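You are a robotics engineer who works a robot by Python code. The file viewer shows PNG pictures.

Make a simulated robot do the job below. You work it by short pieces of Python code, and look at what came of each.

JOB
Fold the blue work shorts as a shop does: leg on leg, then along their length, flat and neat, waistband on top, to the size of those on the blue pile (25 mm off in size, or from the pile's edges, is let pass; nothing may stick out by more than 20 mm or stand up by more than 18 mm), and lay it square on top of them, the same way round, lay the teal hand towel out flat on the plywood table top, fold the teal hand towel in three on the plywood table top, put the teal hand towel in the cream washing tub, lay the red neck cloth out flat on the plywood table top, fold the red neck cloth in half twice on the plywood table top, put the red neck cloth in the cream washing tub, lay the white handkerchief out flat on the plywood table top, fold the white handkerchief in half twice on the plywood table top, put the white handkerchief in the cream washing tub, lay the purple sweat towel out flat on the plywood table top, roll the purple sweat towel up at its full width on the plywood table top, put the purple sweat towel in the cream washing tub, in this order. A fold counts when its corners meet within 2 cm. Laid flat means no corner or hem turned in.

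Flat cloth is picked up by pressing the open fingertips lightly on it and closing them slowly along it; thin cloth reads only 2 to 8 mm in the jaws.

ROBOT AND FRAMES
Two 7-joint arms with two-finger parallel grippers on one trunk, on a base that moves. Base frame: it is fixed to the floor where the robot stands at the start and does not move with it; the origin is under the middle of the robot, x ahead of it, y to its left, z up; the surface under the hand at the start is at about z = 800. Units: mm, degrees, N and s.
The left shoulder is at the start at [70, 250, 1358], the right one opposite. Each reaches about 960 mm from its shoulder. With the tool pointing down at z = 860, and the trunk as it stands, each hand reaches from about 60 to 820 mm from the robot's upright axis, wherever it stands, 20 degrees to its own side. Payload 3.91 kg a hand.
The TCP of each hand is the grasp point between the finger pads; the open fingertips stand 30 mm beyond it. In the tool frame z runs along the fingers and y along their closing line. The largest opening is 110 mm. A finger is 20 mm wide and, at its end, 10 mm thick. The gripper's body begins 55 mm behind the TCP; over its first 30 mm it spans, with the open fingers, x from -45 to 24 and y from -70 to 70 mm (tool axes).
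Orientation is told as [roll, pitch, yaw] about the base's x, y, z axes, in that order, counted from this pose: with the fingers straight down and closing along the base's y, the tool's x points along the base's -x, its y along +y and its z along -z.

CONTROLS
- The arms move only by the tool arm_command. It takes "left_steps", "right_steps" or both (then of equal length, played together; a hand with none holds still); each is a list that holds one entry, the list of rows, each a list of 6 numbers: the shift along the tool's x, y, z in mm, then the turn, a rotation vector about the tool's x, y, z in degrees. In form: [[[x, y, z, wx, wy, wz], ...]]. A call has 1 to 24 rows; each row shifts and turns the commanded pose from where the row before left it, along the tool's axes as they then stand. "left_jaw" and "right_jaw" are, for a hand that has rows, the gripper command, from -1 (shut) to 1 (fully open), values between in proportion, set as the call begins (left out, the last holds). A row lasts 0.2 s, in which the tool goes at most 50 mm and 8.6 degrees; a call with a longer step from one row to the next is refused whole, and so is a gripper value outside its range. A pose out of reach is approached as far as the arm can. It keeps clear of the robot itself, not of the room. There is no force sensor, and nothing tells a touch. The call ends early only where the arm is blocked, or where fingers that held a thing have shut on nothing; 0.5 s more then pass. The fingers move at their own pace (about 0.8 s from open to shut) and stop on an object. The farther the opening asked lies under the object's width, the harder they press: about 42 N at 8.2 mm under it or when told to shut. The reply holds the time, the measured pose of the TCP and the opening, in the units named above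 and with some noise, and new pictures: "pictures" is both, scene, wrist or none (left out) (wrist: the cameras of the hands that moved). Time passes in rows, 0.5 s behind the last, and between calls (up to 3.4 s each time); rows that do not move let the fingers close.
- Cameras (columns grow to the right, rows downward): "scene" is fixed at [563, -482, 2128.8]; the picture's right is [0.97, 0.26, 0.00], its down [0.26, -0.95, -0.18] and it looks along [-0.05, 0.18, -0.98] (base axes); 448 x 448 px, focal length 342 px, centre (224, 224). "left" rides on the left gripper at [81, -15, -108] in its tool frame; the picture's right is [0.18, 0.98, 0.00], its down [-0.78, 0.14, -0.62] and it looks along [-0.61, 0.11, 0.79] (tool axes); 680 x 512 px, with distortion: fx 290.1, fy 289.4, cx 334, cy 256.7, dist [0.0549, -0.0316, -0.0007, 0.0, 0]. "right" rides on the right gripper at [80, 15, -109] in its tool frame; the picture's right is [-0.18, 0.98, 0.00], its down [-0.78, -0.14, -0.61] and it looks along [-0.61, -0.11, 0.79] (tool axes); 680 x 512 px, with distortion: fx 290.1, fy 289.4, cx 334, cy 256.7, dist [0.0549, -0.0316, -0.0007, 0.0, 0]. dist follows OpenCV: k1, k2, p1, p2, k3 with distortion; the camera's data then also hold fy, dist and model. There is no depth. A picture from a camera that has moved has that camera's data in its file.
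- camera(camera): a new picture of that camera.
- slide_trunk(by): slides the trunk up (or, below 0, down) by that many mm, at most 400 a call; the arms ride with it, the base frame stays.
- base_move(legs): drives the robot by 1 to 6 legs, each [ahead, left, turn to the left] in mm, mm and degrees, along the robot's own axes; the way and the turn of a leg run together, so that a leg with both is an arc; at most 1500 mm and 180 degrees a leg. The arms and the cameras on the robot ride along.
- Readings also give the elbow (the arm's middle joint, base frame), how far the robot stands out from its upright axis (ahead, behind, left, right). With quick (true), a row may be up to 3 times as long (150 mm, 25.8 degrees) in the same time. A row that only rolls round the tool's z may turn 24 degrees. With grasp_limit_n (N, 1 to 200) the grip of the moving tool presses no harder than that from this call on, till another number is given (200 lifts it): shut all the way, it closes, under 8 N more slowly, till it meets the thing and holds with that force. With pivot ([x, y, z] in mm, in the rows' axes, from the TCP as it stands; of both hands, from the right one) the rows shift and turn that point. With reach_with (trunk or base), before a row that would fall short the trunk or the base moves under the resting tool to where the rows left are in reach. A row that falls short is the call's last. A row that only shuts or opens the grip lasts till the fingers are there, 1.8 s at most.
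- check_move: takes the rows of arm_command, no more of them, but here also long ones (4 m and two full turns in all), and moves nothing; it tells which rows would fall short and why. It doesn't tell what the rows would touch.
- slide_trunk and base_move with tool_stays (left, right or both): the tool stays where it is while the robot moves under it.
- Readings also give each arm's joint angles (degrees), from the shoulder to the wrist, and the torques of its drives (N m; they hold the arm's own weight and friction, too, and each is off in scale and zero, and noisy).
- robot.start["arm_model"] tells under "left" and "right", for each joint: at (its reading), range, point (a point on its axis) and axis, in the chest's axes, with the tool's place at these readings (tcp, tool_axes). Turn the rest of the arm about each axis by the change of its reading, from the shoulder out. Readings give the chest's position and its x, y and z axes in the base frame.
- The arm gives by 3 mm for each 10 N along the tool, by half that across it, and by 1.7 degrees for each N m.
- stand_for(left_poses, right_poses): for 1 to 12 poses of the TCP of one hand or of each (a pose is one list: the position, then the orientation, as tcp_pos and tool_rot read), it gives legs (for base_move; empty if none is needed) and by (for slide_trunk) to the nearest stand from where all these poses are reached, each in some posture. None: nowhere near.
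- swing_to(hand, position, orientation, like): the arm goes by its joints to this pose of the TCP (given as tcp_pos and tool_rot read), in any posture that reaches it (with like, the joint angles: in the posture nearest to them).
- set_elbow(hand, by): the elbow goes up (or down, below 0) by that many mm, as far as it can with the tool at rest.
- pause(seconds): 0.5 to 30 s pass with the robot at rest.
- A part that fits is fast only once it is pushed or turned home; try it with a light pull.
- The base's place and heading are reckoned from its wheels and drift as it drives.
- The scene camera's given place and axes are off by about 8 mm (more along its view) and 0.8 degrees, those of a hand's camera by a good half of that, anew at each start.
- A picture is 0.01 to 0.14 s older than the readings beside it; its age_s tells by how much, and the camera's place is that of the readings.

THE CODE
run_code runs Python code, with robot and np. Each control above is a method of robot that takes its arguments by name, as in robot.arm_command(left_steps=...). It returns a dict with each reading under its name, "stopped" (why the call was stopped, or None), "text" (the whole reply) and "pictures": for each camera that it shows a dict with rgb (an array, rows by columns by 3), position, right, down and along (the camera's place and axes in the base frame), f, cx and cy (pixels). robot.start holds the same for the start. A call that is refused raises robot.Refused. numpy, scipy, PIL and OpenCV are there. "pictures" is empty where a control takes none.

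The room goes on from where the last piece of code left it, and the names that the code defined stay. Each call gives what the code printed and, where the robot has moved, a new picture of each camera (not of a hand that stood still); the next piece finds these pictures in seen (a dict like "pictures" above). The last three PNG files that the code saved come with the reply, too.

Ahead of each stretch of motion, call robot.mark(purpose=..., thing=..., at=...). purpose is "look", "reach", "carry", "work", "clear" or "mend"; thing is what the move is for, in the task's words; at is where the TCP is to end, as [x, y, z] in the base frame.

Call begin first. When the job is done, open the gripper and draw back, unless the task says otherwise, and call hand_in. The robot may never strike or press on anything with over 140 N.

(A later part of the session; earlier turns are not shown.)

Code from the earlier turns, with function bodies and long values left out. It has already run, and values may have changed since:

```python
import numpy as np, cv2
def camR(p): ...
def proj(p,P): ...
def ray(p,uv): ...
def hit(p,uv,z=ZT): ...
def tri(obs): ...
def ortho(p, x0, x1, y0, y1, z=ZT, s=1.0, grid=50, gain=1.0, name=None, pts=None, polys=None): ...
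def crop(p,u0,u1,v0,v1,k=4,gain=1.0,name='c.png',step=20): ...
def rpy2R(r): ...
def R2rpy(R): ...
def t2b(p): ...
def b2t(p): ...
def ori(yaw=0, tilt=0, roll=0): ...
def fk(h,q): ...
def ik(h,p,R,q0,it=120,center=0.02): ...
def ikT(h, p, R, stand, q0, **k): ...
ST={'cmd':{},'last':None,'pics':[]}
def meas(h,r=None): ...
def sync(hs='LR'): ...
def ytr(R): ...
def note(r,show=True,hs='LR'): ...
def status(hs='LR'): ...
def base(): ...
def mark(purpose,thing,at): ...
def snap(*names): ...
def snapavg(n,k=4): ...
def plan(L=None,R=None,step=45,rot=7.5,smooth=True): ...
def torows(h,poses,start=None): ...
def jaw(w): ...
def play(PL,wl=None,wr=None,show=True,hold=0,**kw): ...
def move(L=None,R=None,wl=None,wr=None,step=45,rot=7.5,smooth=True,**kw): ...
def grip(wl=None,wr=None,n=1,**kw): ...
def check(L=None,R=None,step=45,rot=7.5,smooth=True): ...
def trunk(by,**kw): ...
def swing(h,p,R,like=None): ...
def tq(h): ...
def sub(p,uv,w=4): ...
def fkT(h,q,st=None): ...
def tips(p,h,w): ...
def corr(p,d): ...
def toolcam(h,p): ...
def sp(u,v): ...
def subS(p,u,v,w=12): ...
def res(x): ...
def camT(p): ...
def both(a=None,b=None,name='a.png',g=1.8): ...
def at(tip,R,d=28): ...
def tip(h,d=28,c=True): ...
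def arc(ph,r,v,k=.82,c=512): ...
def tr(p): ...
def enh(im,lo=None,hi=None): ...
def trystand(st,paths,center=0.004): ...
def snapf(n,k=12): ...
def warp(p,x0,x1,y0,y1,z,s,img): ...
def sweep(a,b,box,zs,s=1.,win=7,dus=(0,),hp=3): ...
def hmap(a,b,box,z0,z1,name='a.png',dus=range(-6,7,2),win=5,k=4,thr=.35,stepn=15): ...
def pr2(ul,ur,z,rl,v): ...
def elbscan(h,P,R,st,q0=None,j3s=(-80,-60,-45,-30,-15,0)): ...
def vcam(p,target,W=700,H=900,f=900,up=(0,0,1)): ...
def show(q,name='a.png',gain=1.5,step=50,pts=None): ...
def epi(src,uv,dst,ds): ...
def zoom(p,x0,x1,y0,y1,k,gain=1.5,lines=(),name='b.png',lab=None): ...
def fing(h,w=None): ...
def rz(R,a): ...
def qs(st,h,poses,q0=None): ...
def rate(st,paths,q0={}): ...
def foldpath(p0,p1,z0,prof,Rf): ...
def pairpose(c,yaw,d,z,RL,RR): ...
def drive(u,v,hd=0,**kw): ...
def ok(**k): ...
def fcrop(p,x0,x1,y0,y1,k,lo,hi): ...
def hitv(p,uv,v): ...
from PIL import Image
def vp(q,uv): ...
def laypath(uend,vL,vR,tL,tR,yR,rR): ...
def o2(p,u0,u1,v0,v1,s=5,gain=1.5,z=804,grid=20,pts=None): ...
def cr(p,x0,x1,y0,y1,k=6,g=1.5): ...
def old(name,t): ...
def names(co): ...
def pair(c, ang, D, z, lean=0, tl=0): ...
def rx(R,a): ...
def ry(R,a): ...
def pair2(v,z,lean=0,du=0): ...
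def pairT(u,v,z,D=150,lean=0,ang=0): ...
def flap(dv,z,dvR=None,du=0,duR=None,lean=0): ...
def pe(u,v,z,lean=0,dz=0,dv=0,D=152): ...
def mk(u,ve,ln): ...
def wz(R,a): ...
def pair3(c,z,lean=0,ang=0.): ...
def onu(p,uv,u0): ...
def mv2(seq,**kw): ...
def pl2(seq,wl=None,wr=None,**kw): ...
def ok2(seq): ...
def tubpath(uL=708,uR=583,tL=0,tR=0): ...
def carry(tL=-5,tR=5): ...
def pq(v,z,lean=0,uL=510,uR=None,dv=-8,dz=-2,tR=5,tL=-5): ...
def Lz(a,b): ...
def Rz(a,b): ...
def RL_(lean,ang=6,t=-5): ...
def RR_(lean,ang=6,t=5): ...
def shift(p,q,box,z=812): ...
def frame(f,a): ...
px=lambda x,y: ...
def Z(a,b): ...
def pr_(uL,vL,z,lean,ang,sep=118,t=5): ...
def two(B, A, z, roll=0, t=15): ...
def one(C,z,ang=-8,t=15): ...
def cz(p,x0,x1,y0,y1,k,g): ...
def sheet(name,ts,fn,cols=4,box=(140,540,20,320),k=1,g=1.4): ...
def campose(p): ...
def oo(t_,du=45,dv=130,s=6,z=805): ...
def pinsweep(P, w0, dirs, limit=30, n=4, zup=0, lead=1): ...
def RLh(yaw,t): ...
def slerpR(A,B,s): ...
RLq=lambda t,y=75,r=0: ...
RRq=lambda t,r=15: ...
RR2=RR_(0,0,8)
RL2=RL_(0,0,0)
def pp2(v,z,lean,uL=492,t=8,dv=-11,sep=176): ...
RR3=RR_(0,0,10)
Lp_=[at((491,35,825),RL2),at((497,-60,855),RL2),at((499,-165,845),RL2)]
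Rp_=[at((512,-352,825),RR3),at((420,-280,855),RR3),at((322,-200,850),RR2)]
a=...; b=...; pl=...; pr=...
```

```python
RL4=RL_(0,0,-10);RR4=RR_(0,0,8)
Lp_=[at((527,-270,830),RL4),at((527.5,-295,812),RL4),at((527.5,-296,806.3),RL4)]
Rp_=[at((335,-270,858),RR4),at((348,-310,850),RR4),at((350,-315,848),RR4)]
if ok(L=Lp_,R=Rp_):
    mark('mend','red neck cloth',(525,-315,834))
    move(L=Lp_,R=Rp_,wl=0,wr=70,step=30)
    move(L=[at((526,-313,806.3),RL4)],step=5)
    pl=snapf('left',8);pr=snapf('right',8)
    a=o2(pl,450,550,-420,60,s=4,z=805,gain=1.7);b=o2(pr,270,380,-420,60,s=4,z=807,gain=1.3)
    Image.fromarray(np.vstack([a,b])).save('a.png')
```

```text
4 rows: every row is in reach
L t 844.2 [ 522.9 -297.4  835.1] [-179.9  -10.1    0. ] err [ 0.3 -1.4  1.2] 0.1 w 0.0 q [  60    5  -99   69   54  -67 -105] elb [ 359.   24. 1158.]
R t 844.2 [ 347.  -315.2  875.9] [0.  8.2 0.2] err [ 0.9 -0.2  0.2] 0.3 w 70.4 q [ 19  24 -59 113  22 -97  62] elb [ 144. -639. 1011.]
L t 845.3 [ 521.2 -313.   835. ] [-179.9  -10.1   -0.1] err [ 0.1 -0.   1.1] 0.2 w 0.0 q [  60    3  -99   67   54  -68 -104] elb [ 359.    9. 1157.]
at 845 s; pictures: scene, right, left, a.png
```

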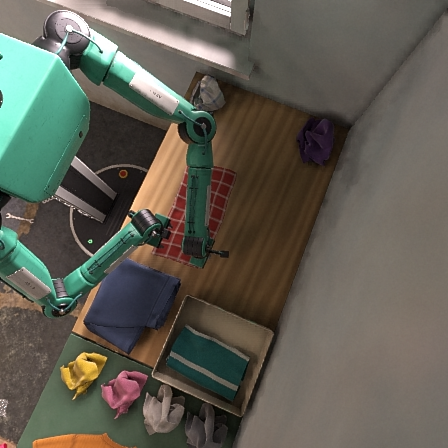

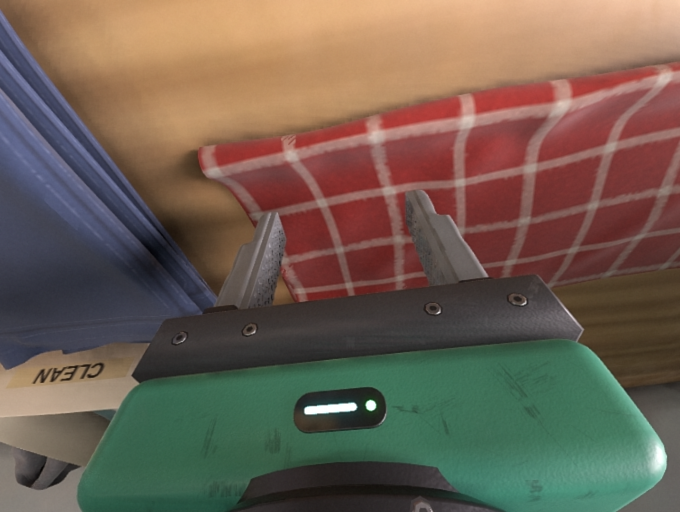

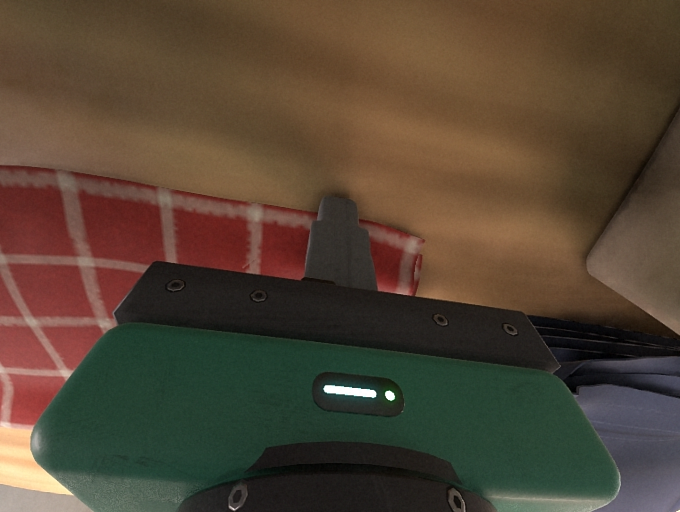

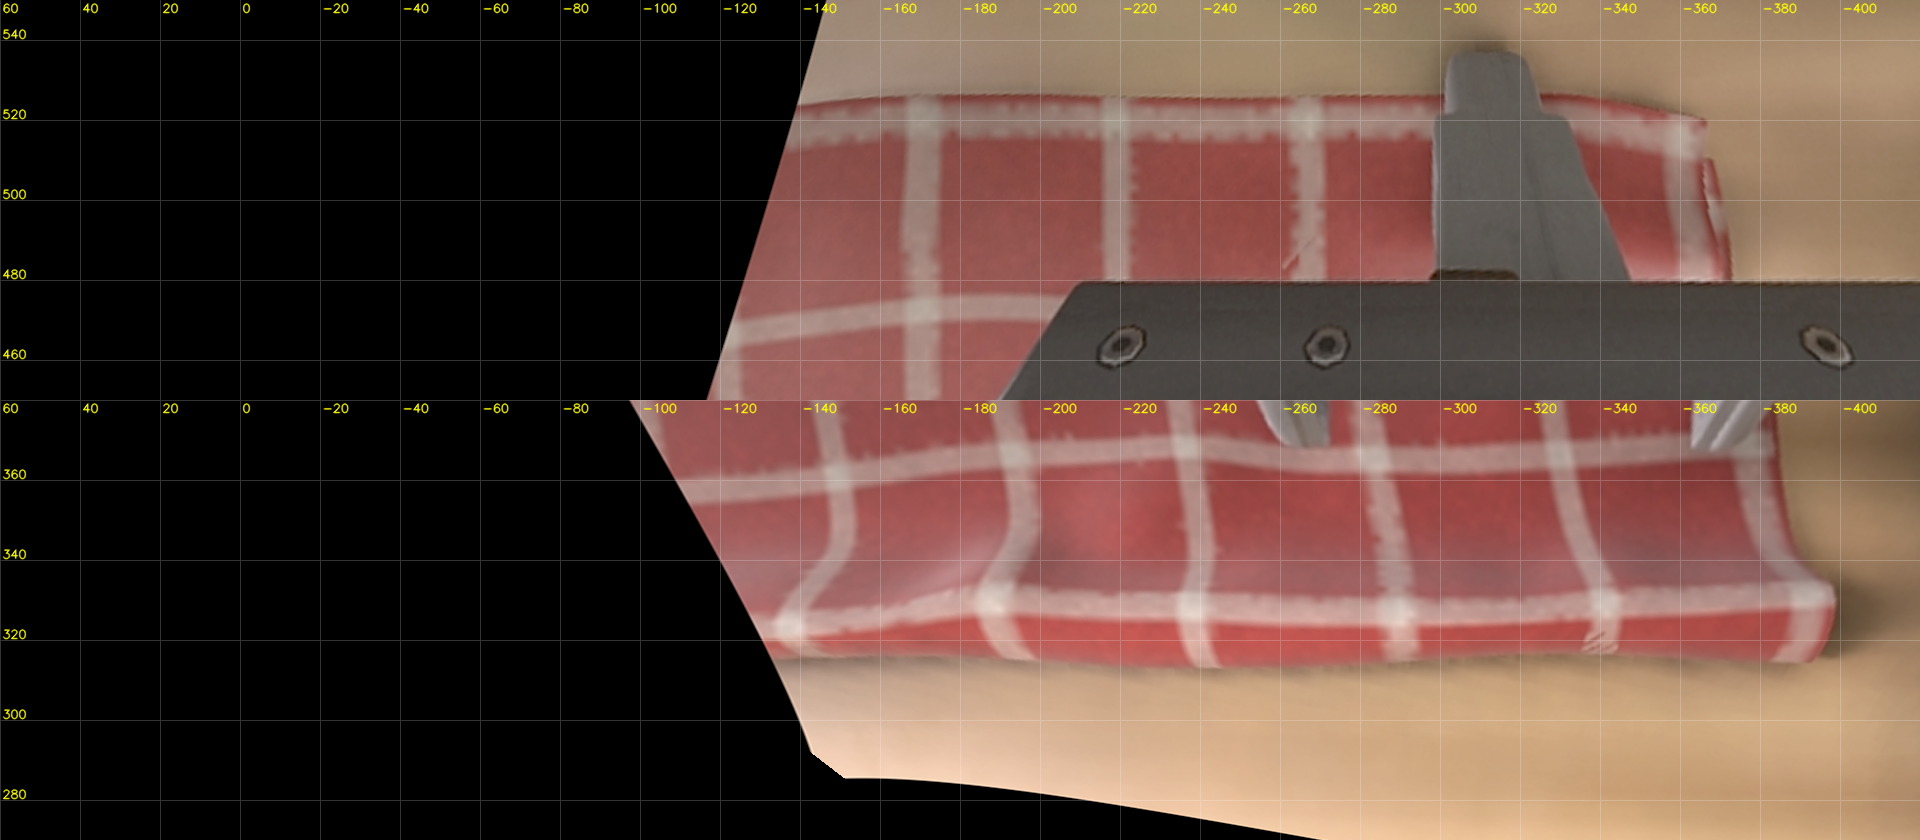

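```python
Lp_=[at((526,-313,822),RL4),at((515,-240,850),RL_(0,0,-5)),at((503,-172,856),RL2)]
Rp_=[at((349,-300,848),RR4),at((347,-268,835),RR4),at((346,-262,811.3),RR4)]
if ok(L=Lp_,R=Rp_):
    move(L=Lp_,R=Rp_,wl=52,wr=100,step=35)
    move(R=[at((325,-262,811),RR4)],step=6)
    pl=snapf('left',8);pr=snapf('right',8)
    a=o2(pl,450,550,-420,60,s=4,z=805,gain=1.7);b=o2(pr,270,380,-420,60,s=4,z=807,gain=1.3)
    Image.fromarray(np.vstack([a,b])).save('a.png')
```

```text
4 rows: every row is in reach
L t 846.9 [ 502.8 -171.5  884. ] [180.   -0.1   0.3] err [-0.2  0.5 -0. ] 0.3 w 51.8 q [  64   23  -96   86   66  -73 -112] elb [ 350.  148. 1192.]
R t 846.9 [ 343.  -261.9  839. ] [0.  8.2 0.1] err [ 0.9  0.1 -0. ] 0.2 w 100.2 q [ 19  17 -63 105  18 -94  64] elb [ 148. -593.  997.]
R t 848.0 [ 321.7 -261.5  838.6] [0.  8.3 0.1] err [ 0.6  0.5 -0.1] 0.3 w 100.2 q [ 17  18 -64 107  16 -95  65] elb [ 135. -597.  993.]
at 848 s; pictures: scene, right, left, a.png
```

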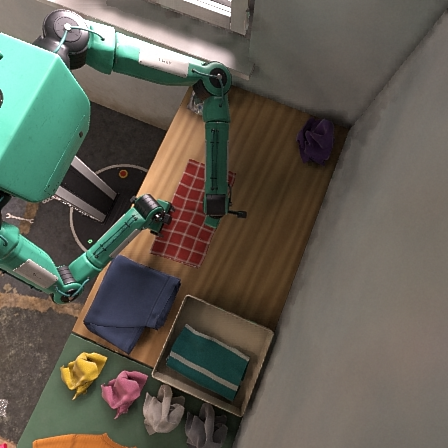

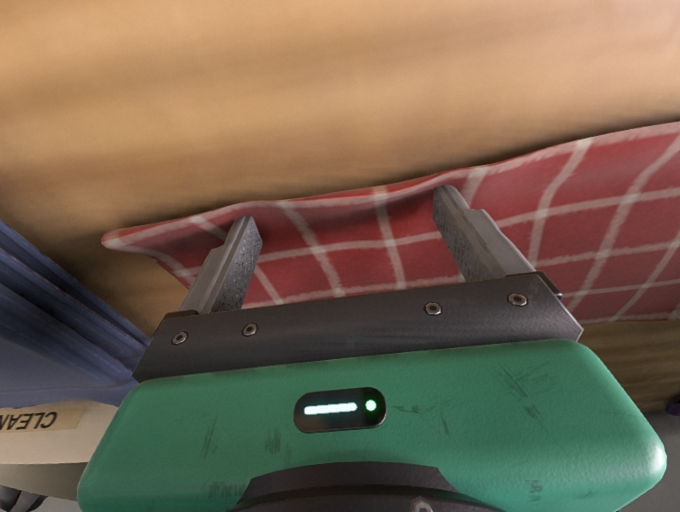

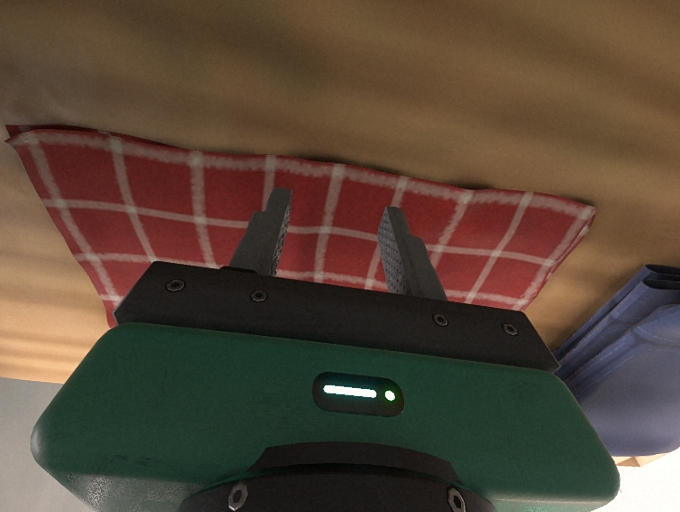

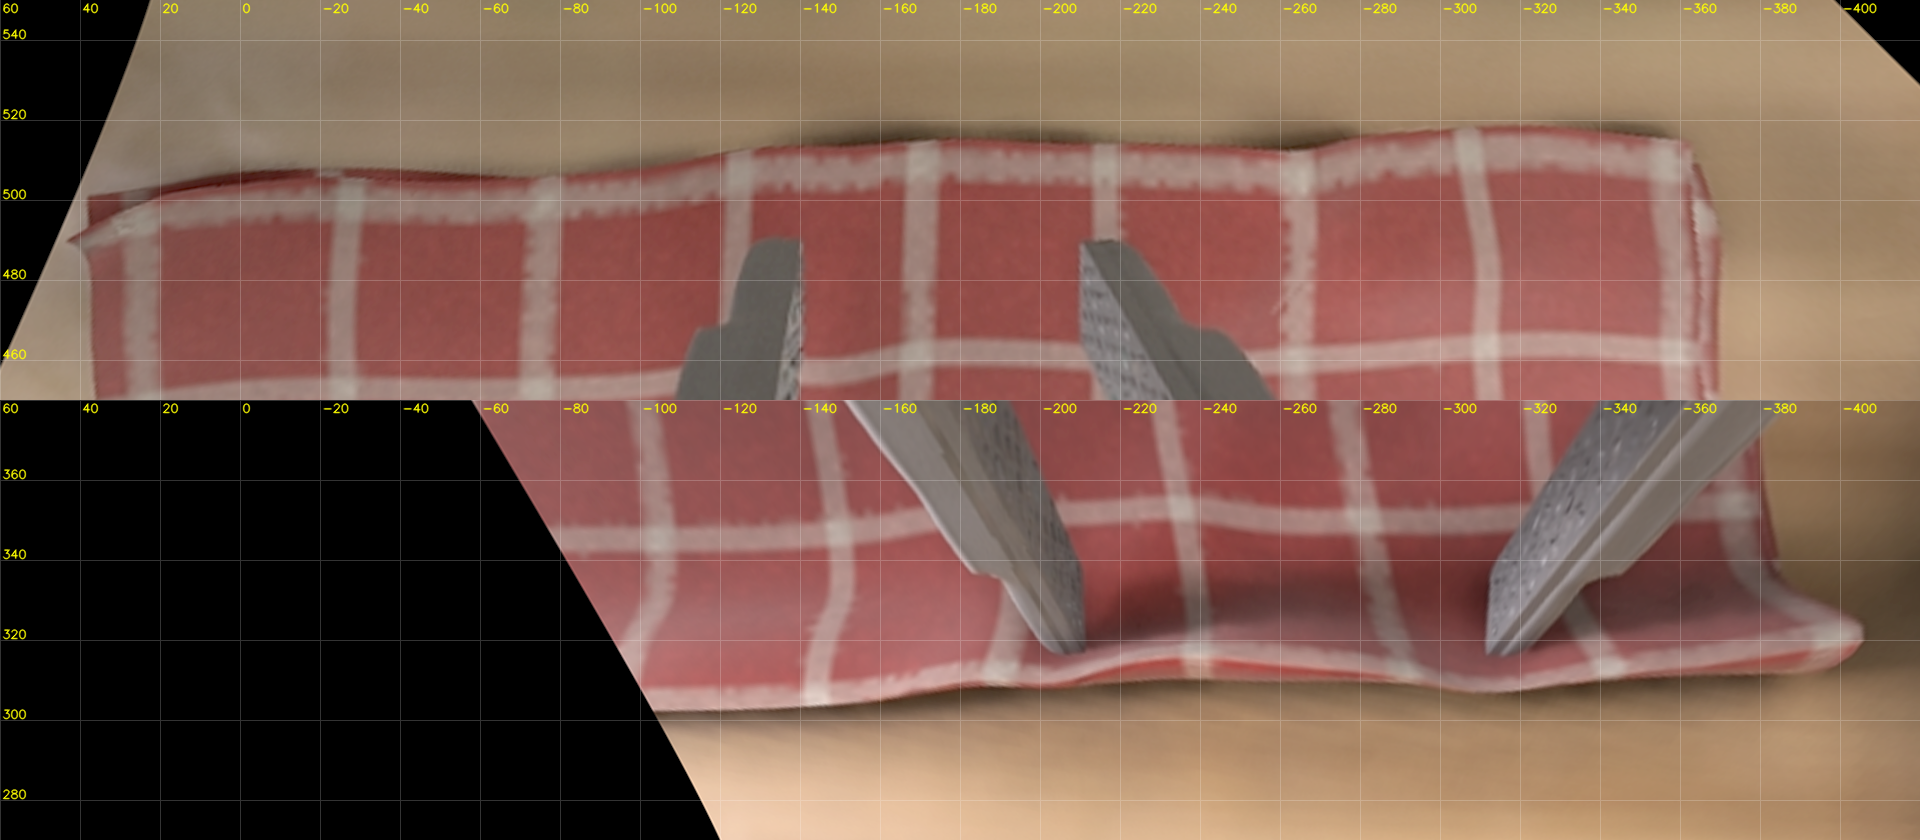

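```python
RL5=RL_(0,1,0);RR5=RR_(0,5,8)
Lp_=[at((500,-170,850),RL2),at((496,-166,835),RL5),at((494,-165,815),RL5)]
Rp_=[at((326,-258,838),RR4),at((324,-205,842),RR5),at((322,-187,822),RR5)]
if ok(L=Lp_,R=Rp_):
    mark('reach','red neck cloth',(494,-165,830))
    move(L=Lp_,R=Rp_,wl=52,wr=52,step=25)
    pl=snapf('left',6);pr=snapf('right',6)
    a=o2(pl,470,530,-250,-90,s=8,z=806,gain=1.7);b=o2(pr,290,360,-270,-110,s=8,z=810,gain=1.3)
    Image.fromarray(np.vstack([a,b])).save('a.png')
```

```text
3 rows: every row is in reach
L t 849.4 [ 494.3 -164.1  842.3] [-178.9   -0.     0.2] err [ 0.3  0.9 -0.7] 0.2 w 51.8 q [  60   23  -97   83   64  -69 -112] elb [ 340.  146. 1172.]
R t 849.4 [ 319.2 -186.9  849.4] [5. 8. 0.] err [ 1.1  0.4 -0.3] 0.0 w 52.2 q [ 20   9 -68 102  15 -97  64] elb [ 159. -533.  989.]
at 849 s; pictures: scene, right, left, a.png
```

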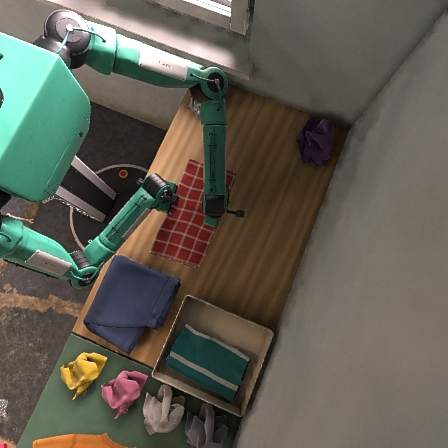

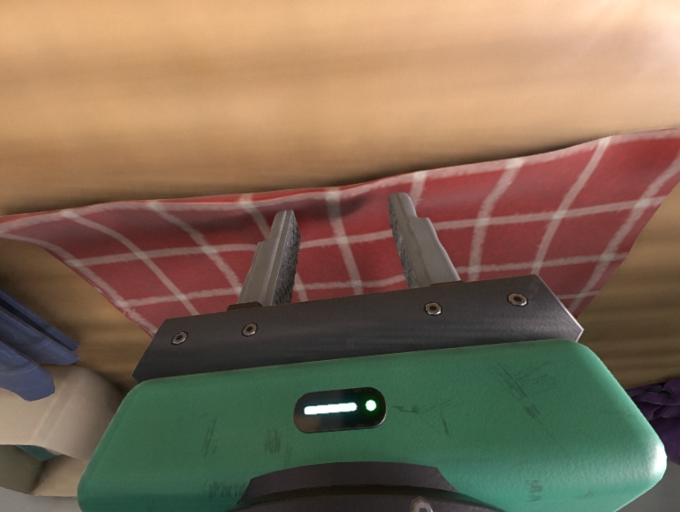

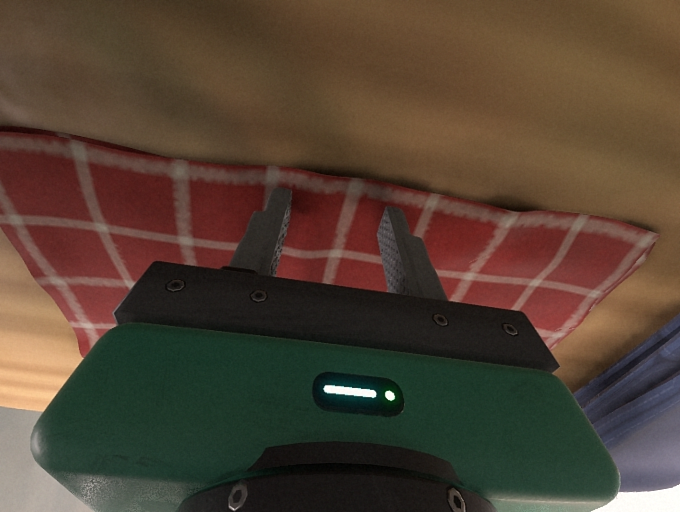

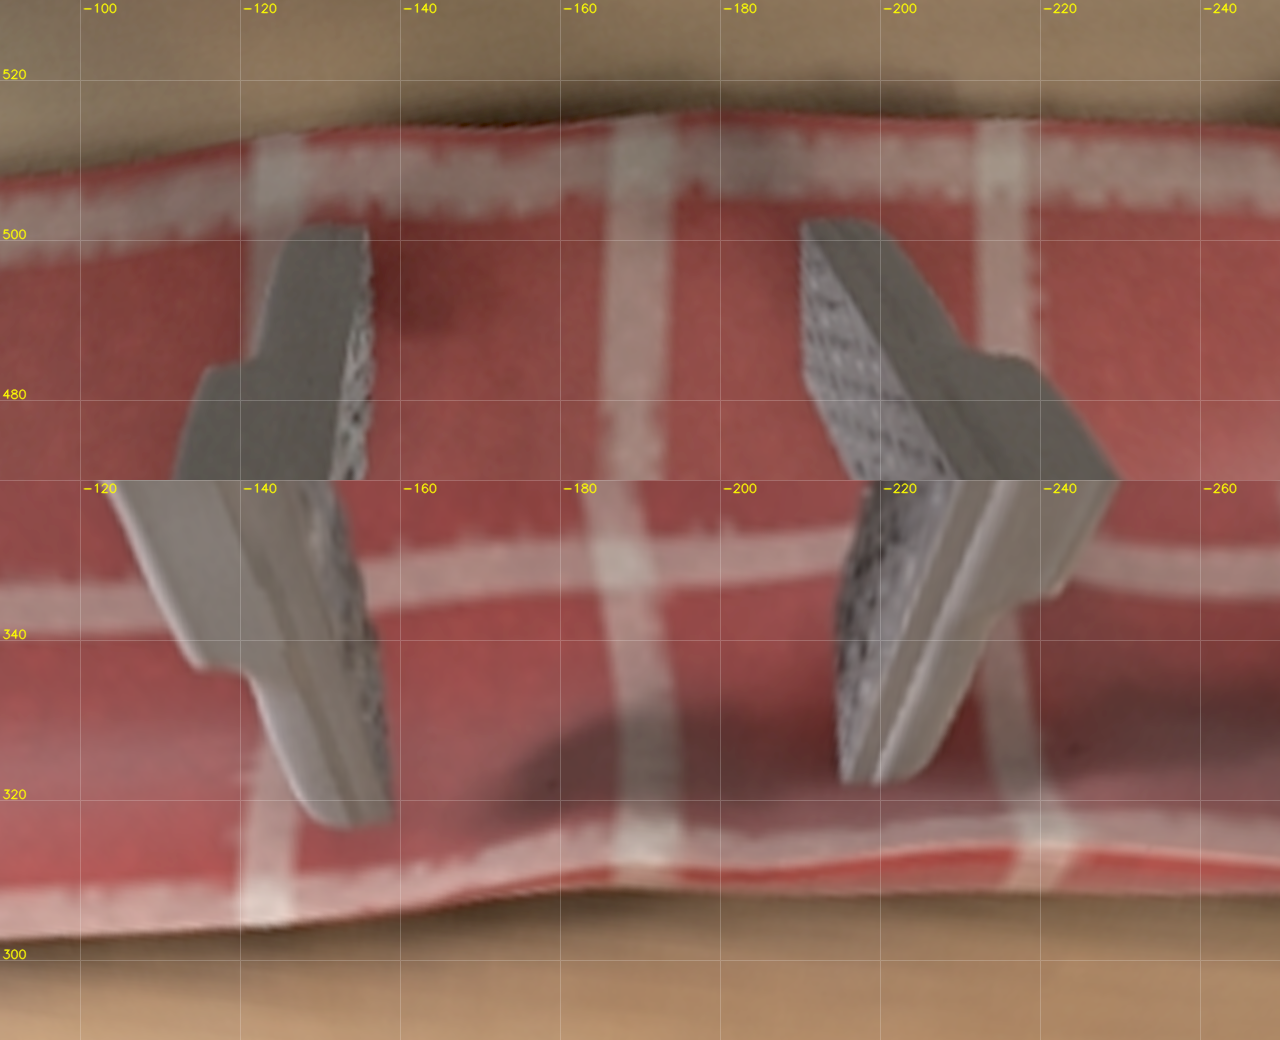

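```python
mark('work','red neck cloth',(494,-165,830))
move(L=[at((494,-165.6,803.6),RL5)],R=[at((320.5,-187.3,802),RR5)],step=10)
grip(wl=0,wr=0,grasp_limit_n=40)
pl=snapf('left',6);pr=snapf('right',4)
a=o2(pl,450,550,-420,60,s=4,z=805,gain=1.7);b=o2(pr,270,380,-420,60,s=4,z=807,gain=1.3)
Image.fromarray(np.vstack([a,b])).save('a.png')
```

```text
L t 850.4 [ 494.3 -164.5  834.5] [-178.8   -0.1   -0.1] err [0.3 1.1 2.9] 0.2 w 51.8 q [  60   22  -97   82   63  -69 -112] elb [ 339.  141. 1168.]
R t 850.4 [ 317.4 -187.2  832.3] [ 5.   8.1 -0.1] err [0.8 0.5 2.6] 0.1 w 52.5 q [ 20   9 -68  99  14 -94  64] elb [ 154. -533.  988.]
L t 855.5 [ 494.2 -165.8  834.4] [-178.8   -0.2   -0.1] err [ 0.2 -0.2  2.8] 0.3 w 3.8 q [  60   22  -97   82   63  -69 -112] elb [ 340.  140. 1167.]
R t 855.5 [ 317.9 -186.9  832.2] [5.  8.2 0. ] err [1.3 0.7 2.5] 0.2 w 1.9 q [ 20   9 -68  99  14 -94  64] elb [ 154. -533.  987.]
at 856 s; pictures: scene, right, left, a.png
```

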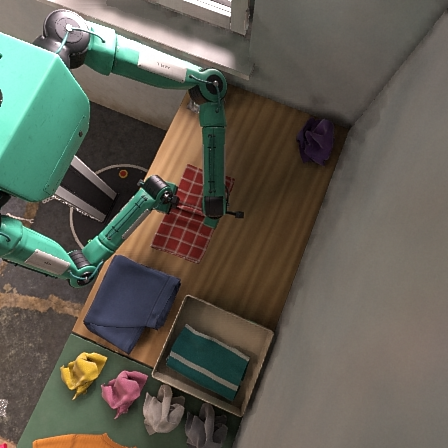

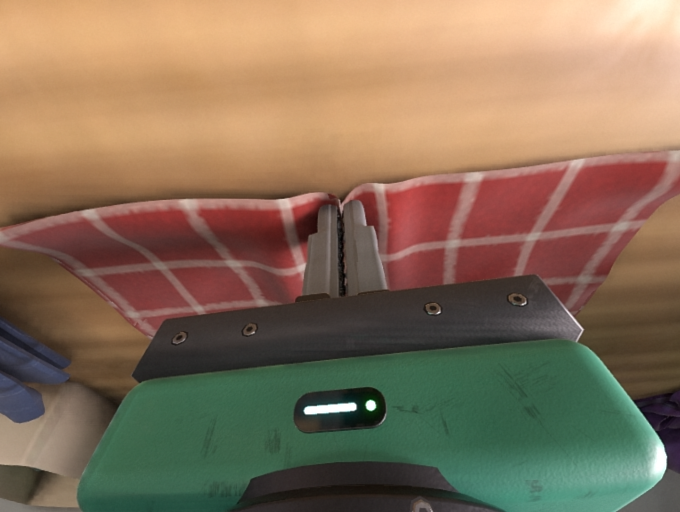

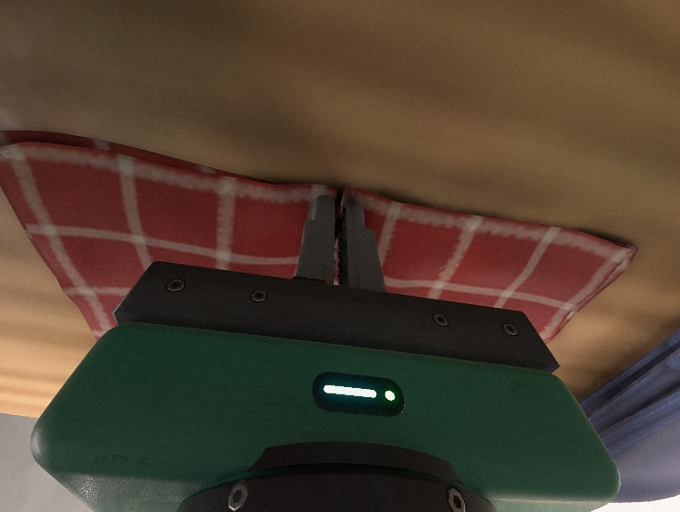

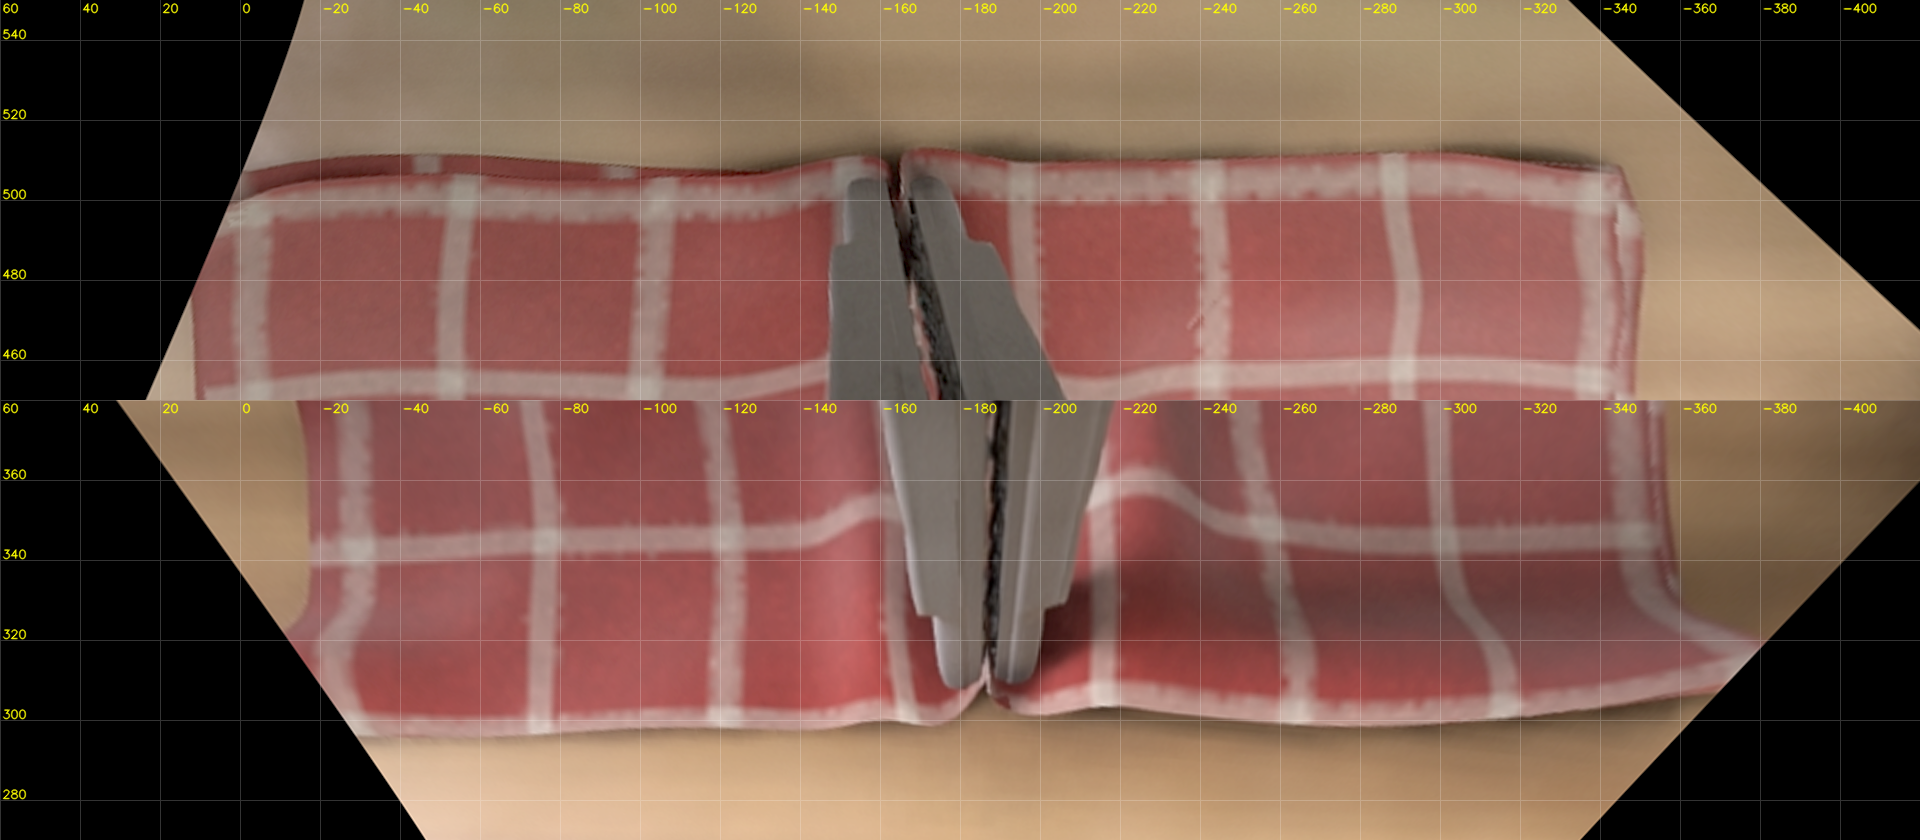

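```python
def pp3(v,z,lean,uL=500,t=8,dv=-11,sep=177,ang=0): return at((uL,v,z),RL_(lean,ang*0.2,0)),at((uL-sep,v+dv,z-1),RR_(lean,ang,t))
P_=[pp3(-165.6,830,0,494,8,-21.7,174.5,5),pp3(-165,900,0,496,8,-18,176,3),pp3(-162,985,4,499,8,-13,177,1),pp3(-120,1016,10),pp3(0,1014,18)]
seq2=[(-14,1003,18),(-52,990,20),(-100,975,23),(-138,948,27),(-190,890,33),(-232,845,37),(-250,826,39),(-276,821,39)]
P2_=[pp3(*s_) for s_ in seq2]
rate((-58,-239,0,1359),{'L':[p[0] for p in P_+P2_],'R':[p[1] for p in P_+P2_]})
if ok(L=[p[0] for p in P_],R=[p[1] for p in P_]):
    mark('work','red neck cloth',P2_[-1][0][0])
    move(L=[p[0] for p in P_],R=[p[1] for p in P_],step=26)
    print(ok(L=[p[0] for p in P2_],R=[p[1] for p in P2_]))
    pl=snapf('left',2);pr=snapf('right',2)
    Image.fromarray(np.hstack([cr(pl,260,460,0,240,4,2.0),cr(pr,200,400,0,240,4,1.4)])).save('a.png')
```

```text
(-58, -239, 0, 1359)  | L e0 j2 -18..38 j4 35..102 j6 99 j7 -115..-102 elb v-131..246 u325..398 z1155 | R e0 j2 -4..43 j4 101..118 j6 103 j7 67..105 elb v-750..-438 u158..362 z1000
8 rows: every row is in reach
L t 858.8 [ 497.9   -6.5 1039.9] [-179.9    0.4  -17.6] err [-2.1  2.2 -0.7] 0.6 w 3.8 q [  79   40  -97  104   71  -95 -114] elb [ 325.  253. 1299.]
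R t 858.8 [ 320.7  -17.8 1040.3] [-0.2  8.3 17.6] err [1.6 1.8 0.9] 0.5 w 1.9 q [ 44  -7 -74 102  36 -97  91] elb [ 288. -420. 1078.]
8 rows: every row is in reach
True
at 859 s; pictures: scene, right, left, a.png
```

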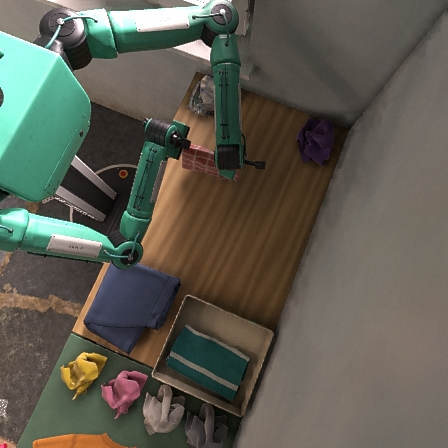

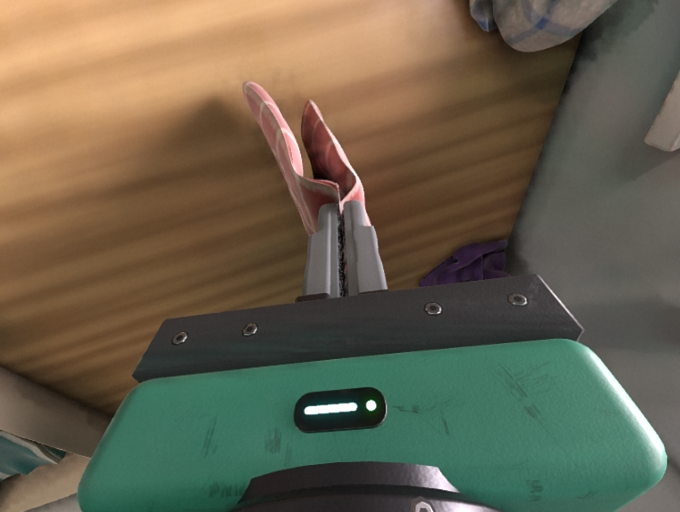

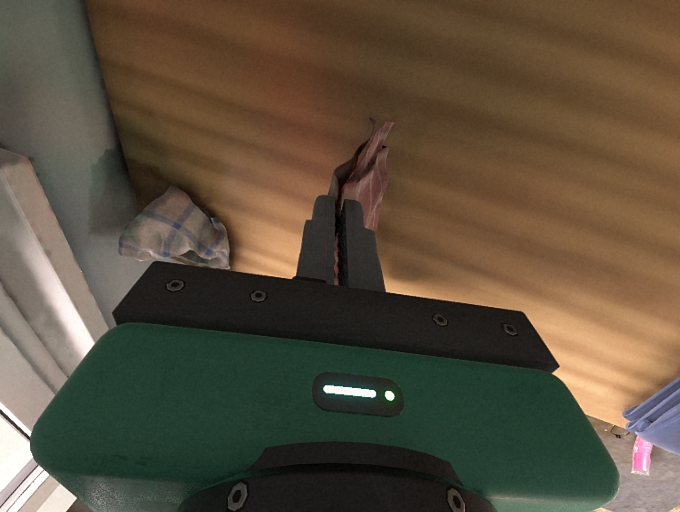

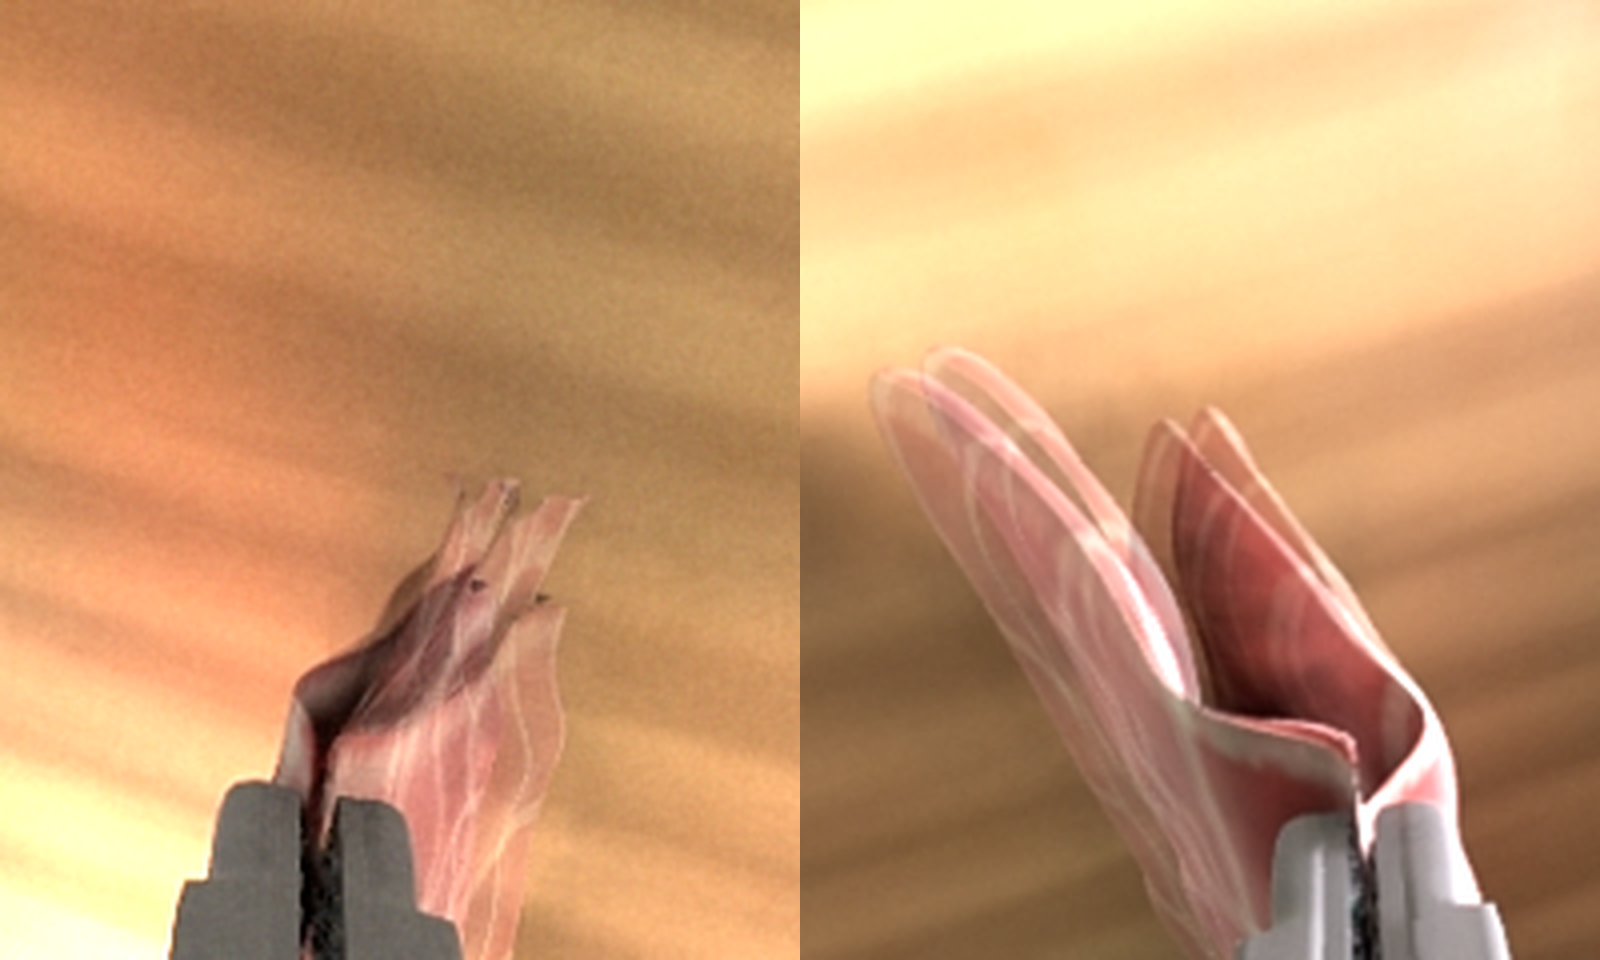

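```python
P2_=[pp3(*s_,sep=174.5) for s_ in seq2]
if ok(L=[p[0] for p in P2_],R=[p[1] for p in P2_]):
    move(L=[p[0] for p in P2_],R=[p[1] for p in P2_],step=20)
    pl=snapf('left',8);pr=snapf('right',8);ps=snapf('scene',6)
    a=o2(pl,430,540,-290,-50,s=6,z=806,gain=1.7);b=o2(pr,280,390,-290,-50,s=6,z=807,gain=1.3)
    Image.fromarray(np.vstack([a,b])).save('a.png')
```

```text
8 rows: every row is in reach
L t 865.2 [ 500.1 -293.7  842.2] [179.9   0.1 -38.9] err [ 0.1 -0.1 -0.6] 0.1 w 3.8 q [  60  -17 -109   39   62  -98 -113] elb [ 335. -127. 1166.]
R t 865.2 [ 322.7 -304.9  841.4] [ 0.   8.  38.8] err [ 1.1 -0.4 -0.1] 0.2 w 1.9 q [ 23  42 -72 111  46 -40  63] elb [ 137. -745. 1078.]
at 865 s; pictures: scene, right, left, a.png
```

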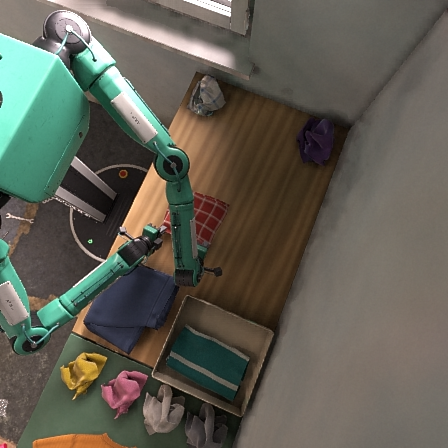

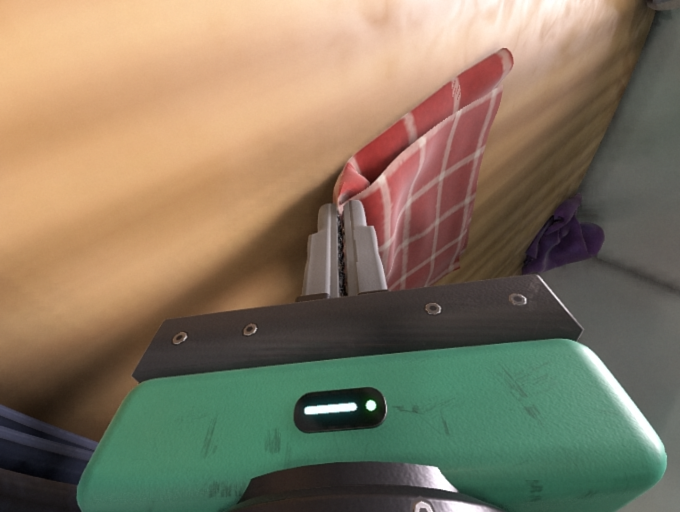

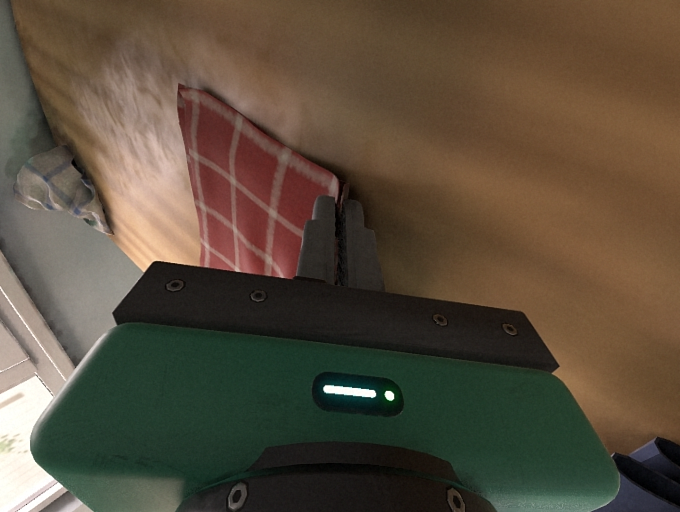

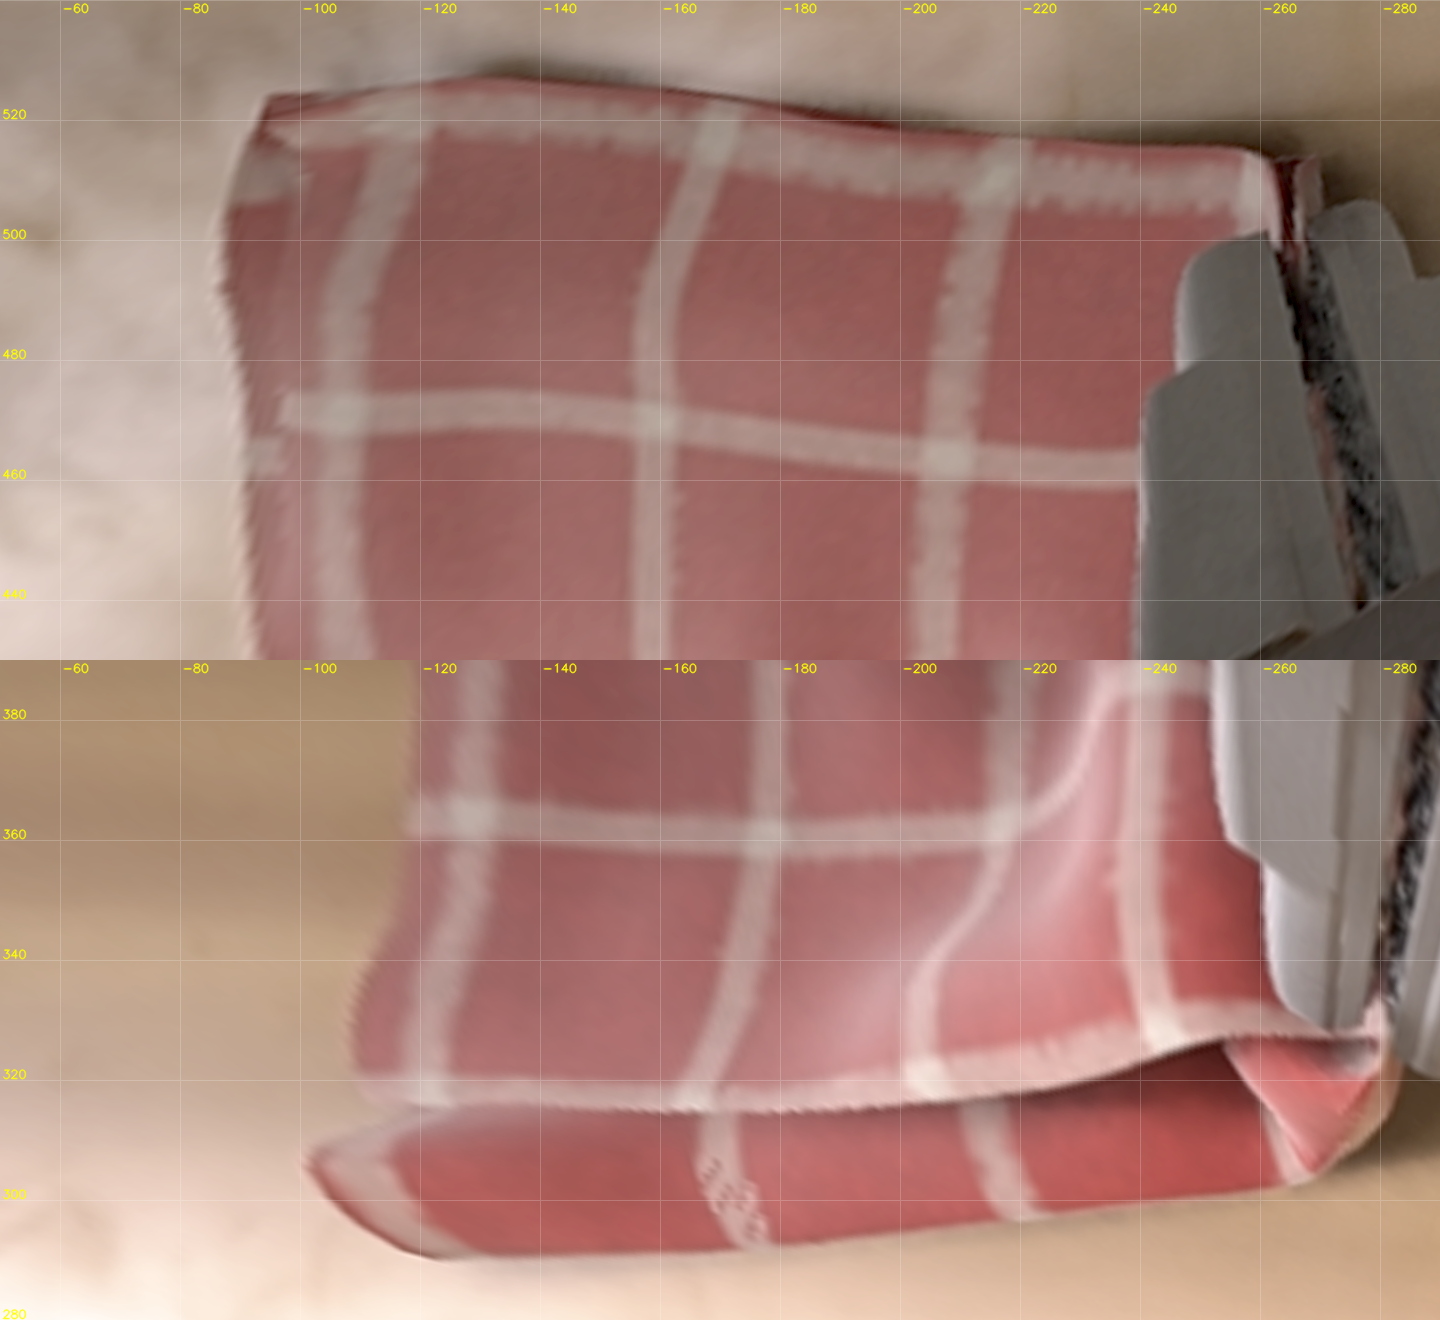

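```python
tl_=tip('L');tr_=tip('R');RL=ST['cmd']['L'][1];RR=ST['cmd']['R'][1]
P_={'L':[at(tl_+d,RL) for d in ([0,-1,0],[0,-9,6],[0,-18,24])],'R':[at(tr_+d,RR) for d in ([0,-1,0],[0,-9,6],[0,-18,24])]}
Lp_=[at((505,-250,880),RL_(22,0,0)),at((520,-130,860),RL2)]
Rp_=[at((322,-260,880),RR_(22,0,8)),at((322,-150,865),RR_(0,0,8))]
if ok(L=P_['L']+Lp_,R=P_['R']+Rp_):
    mark('clear','red neck cloth',P_['L'][-1][0])
    play(P_,20,20,grasp_limit_n=200)
    mark('reach','red neck cloth',(322,-150,840))
    move(L=Lp_,R=Rp_,wl=30,wr=36)
    pl=snapf('left',8);pr=snapf('right',8);ps=snapf('scene',8)
    a=o2(pl,440,550,-310,-60,s=6,z=806,gain=1.7);b=o2(pr,270,380,-310,-60,s=6,z=812,gain=1.3)
    Image.fromarray(np.vstack([a,b])).save('a.png')
    Image.fromarray(o2(ps,260,560,-330,-60,s=3,z=810,gain=1.5)).save('b.png')
```

```text
7 rows: every row is in reach
L t 867.1 [ 499.5 -311.5  866.7] [-179.9   -0.1  -39. ] err [-0.5  0.2 -0.1] 0.1 w 19.8 q [  62  -19 -109   40   64 -100 -112] elb [ 340. -137. 1181.]
R t 867.1 [ 321.9 -322.5  865.5] [-0.   7.9 38.9] err [ 0.3 -0.1 -0. ] 0.1 w 19.8 q [ 23  46 -71 115  48 -41  63] elb [ 134. -764. 1095.]
L t 868.8 [ 519.4 -128.6  888.1] [179.9  -0.1   0. ] err [-0.6  1.4  0.1] 0.1 w 29.8 q [  65   27  -95   86   68  -72 -117] elb [ 342.  176. 1201.]
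R t 868.8 [ 318.3 -150.6  893.3] [-0.3  8.   0.2] err [ 0.2 -0.6  0.6] 0.3 w 35.8 q [ 37   7 -82 102  30 -98  86] elb [ 254. -516. 1040.]
at 869 s; pictures: scene, right, left, a.png, b.png
```

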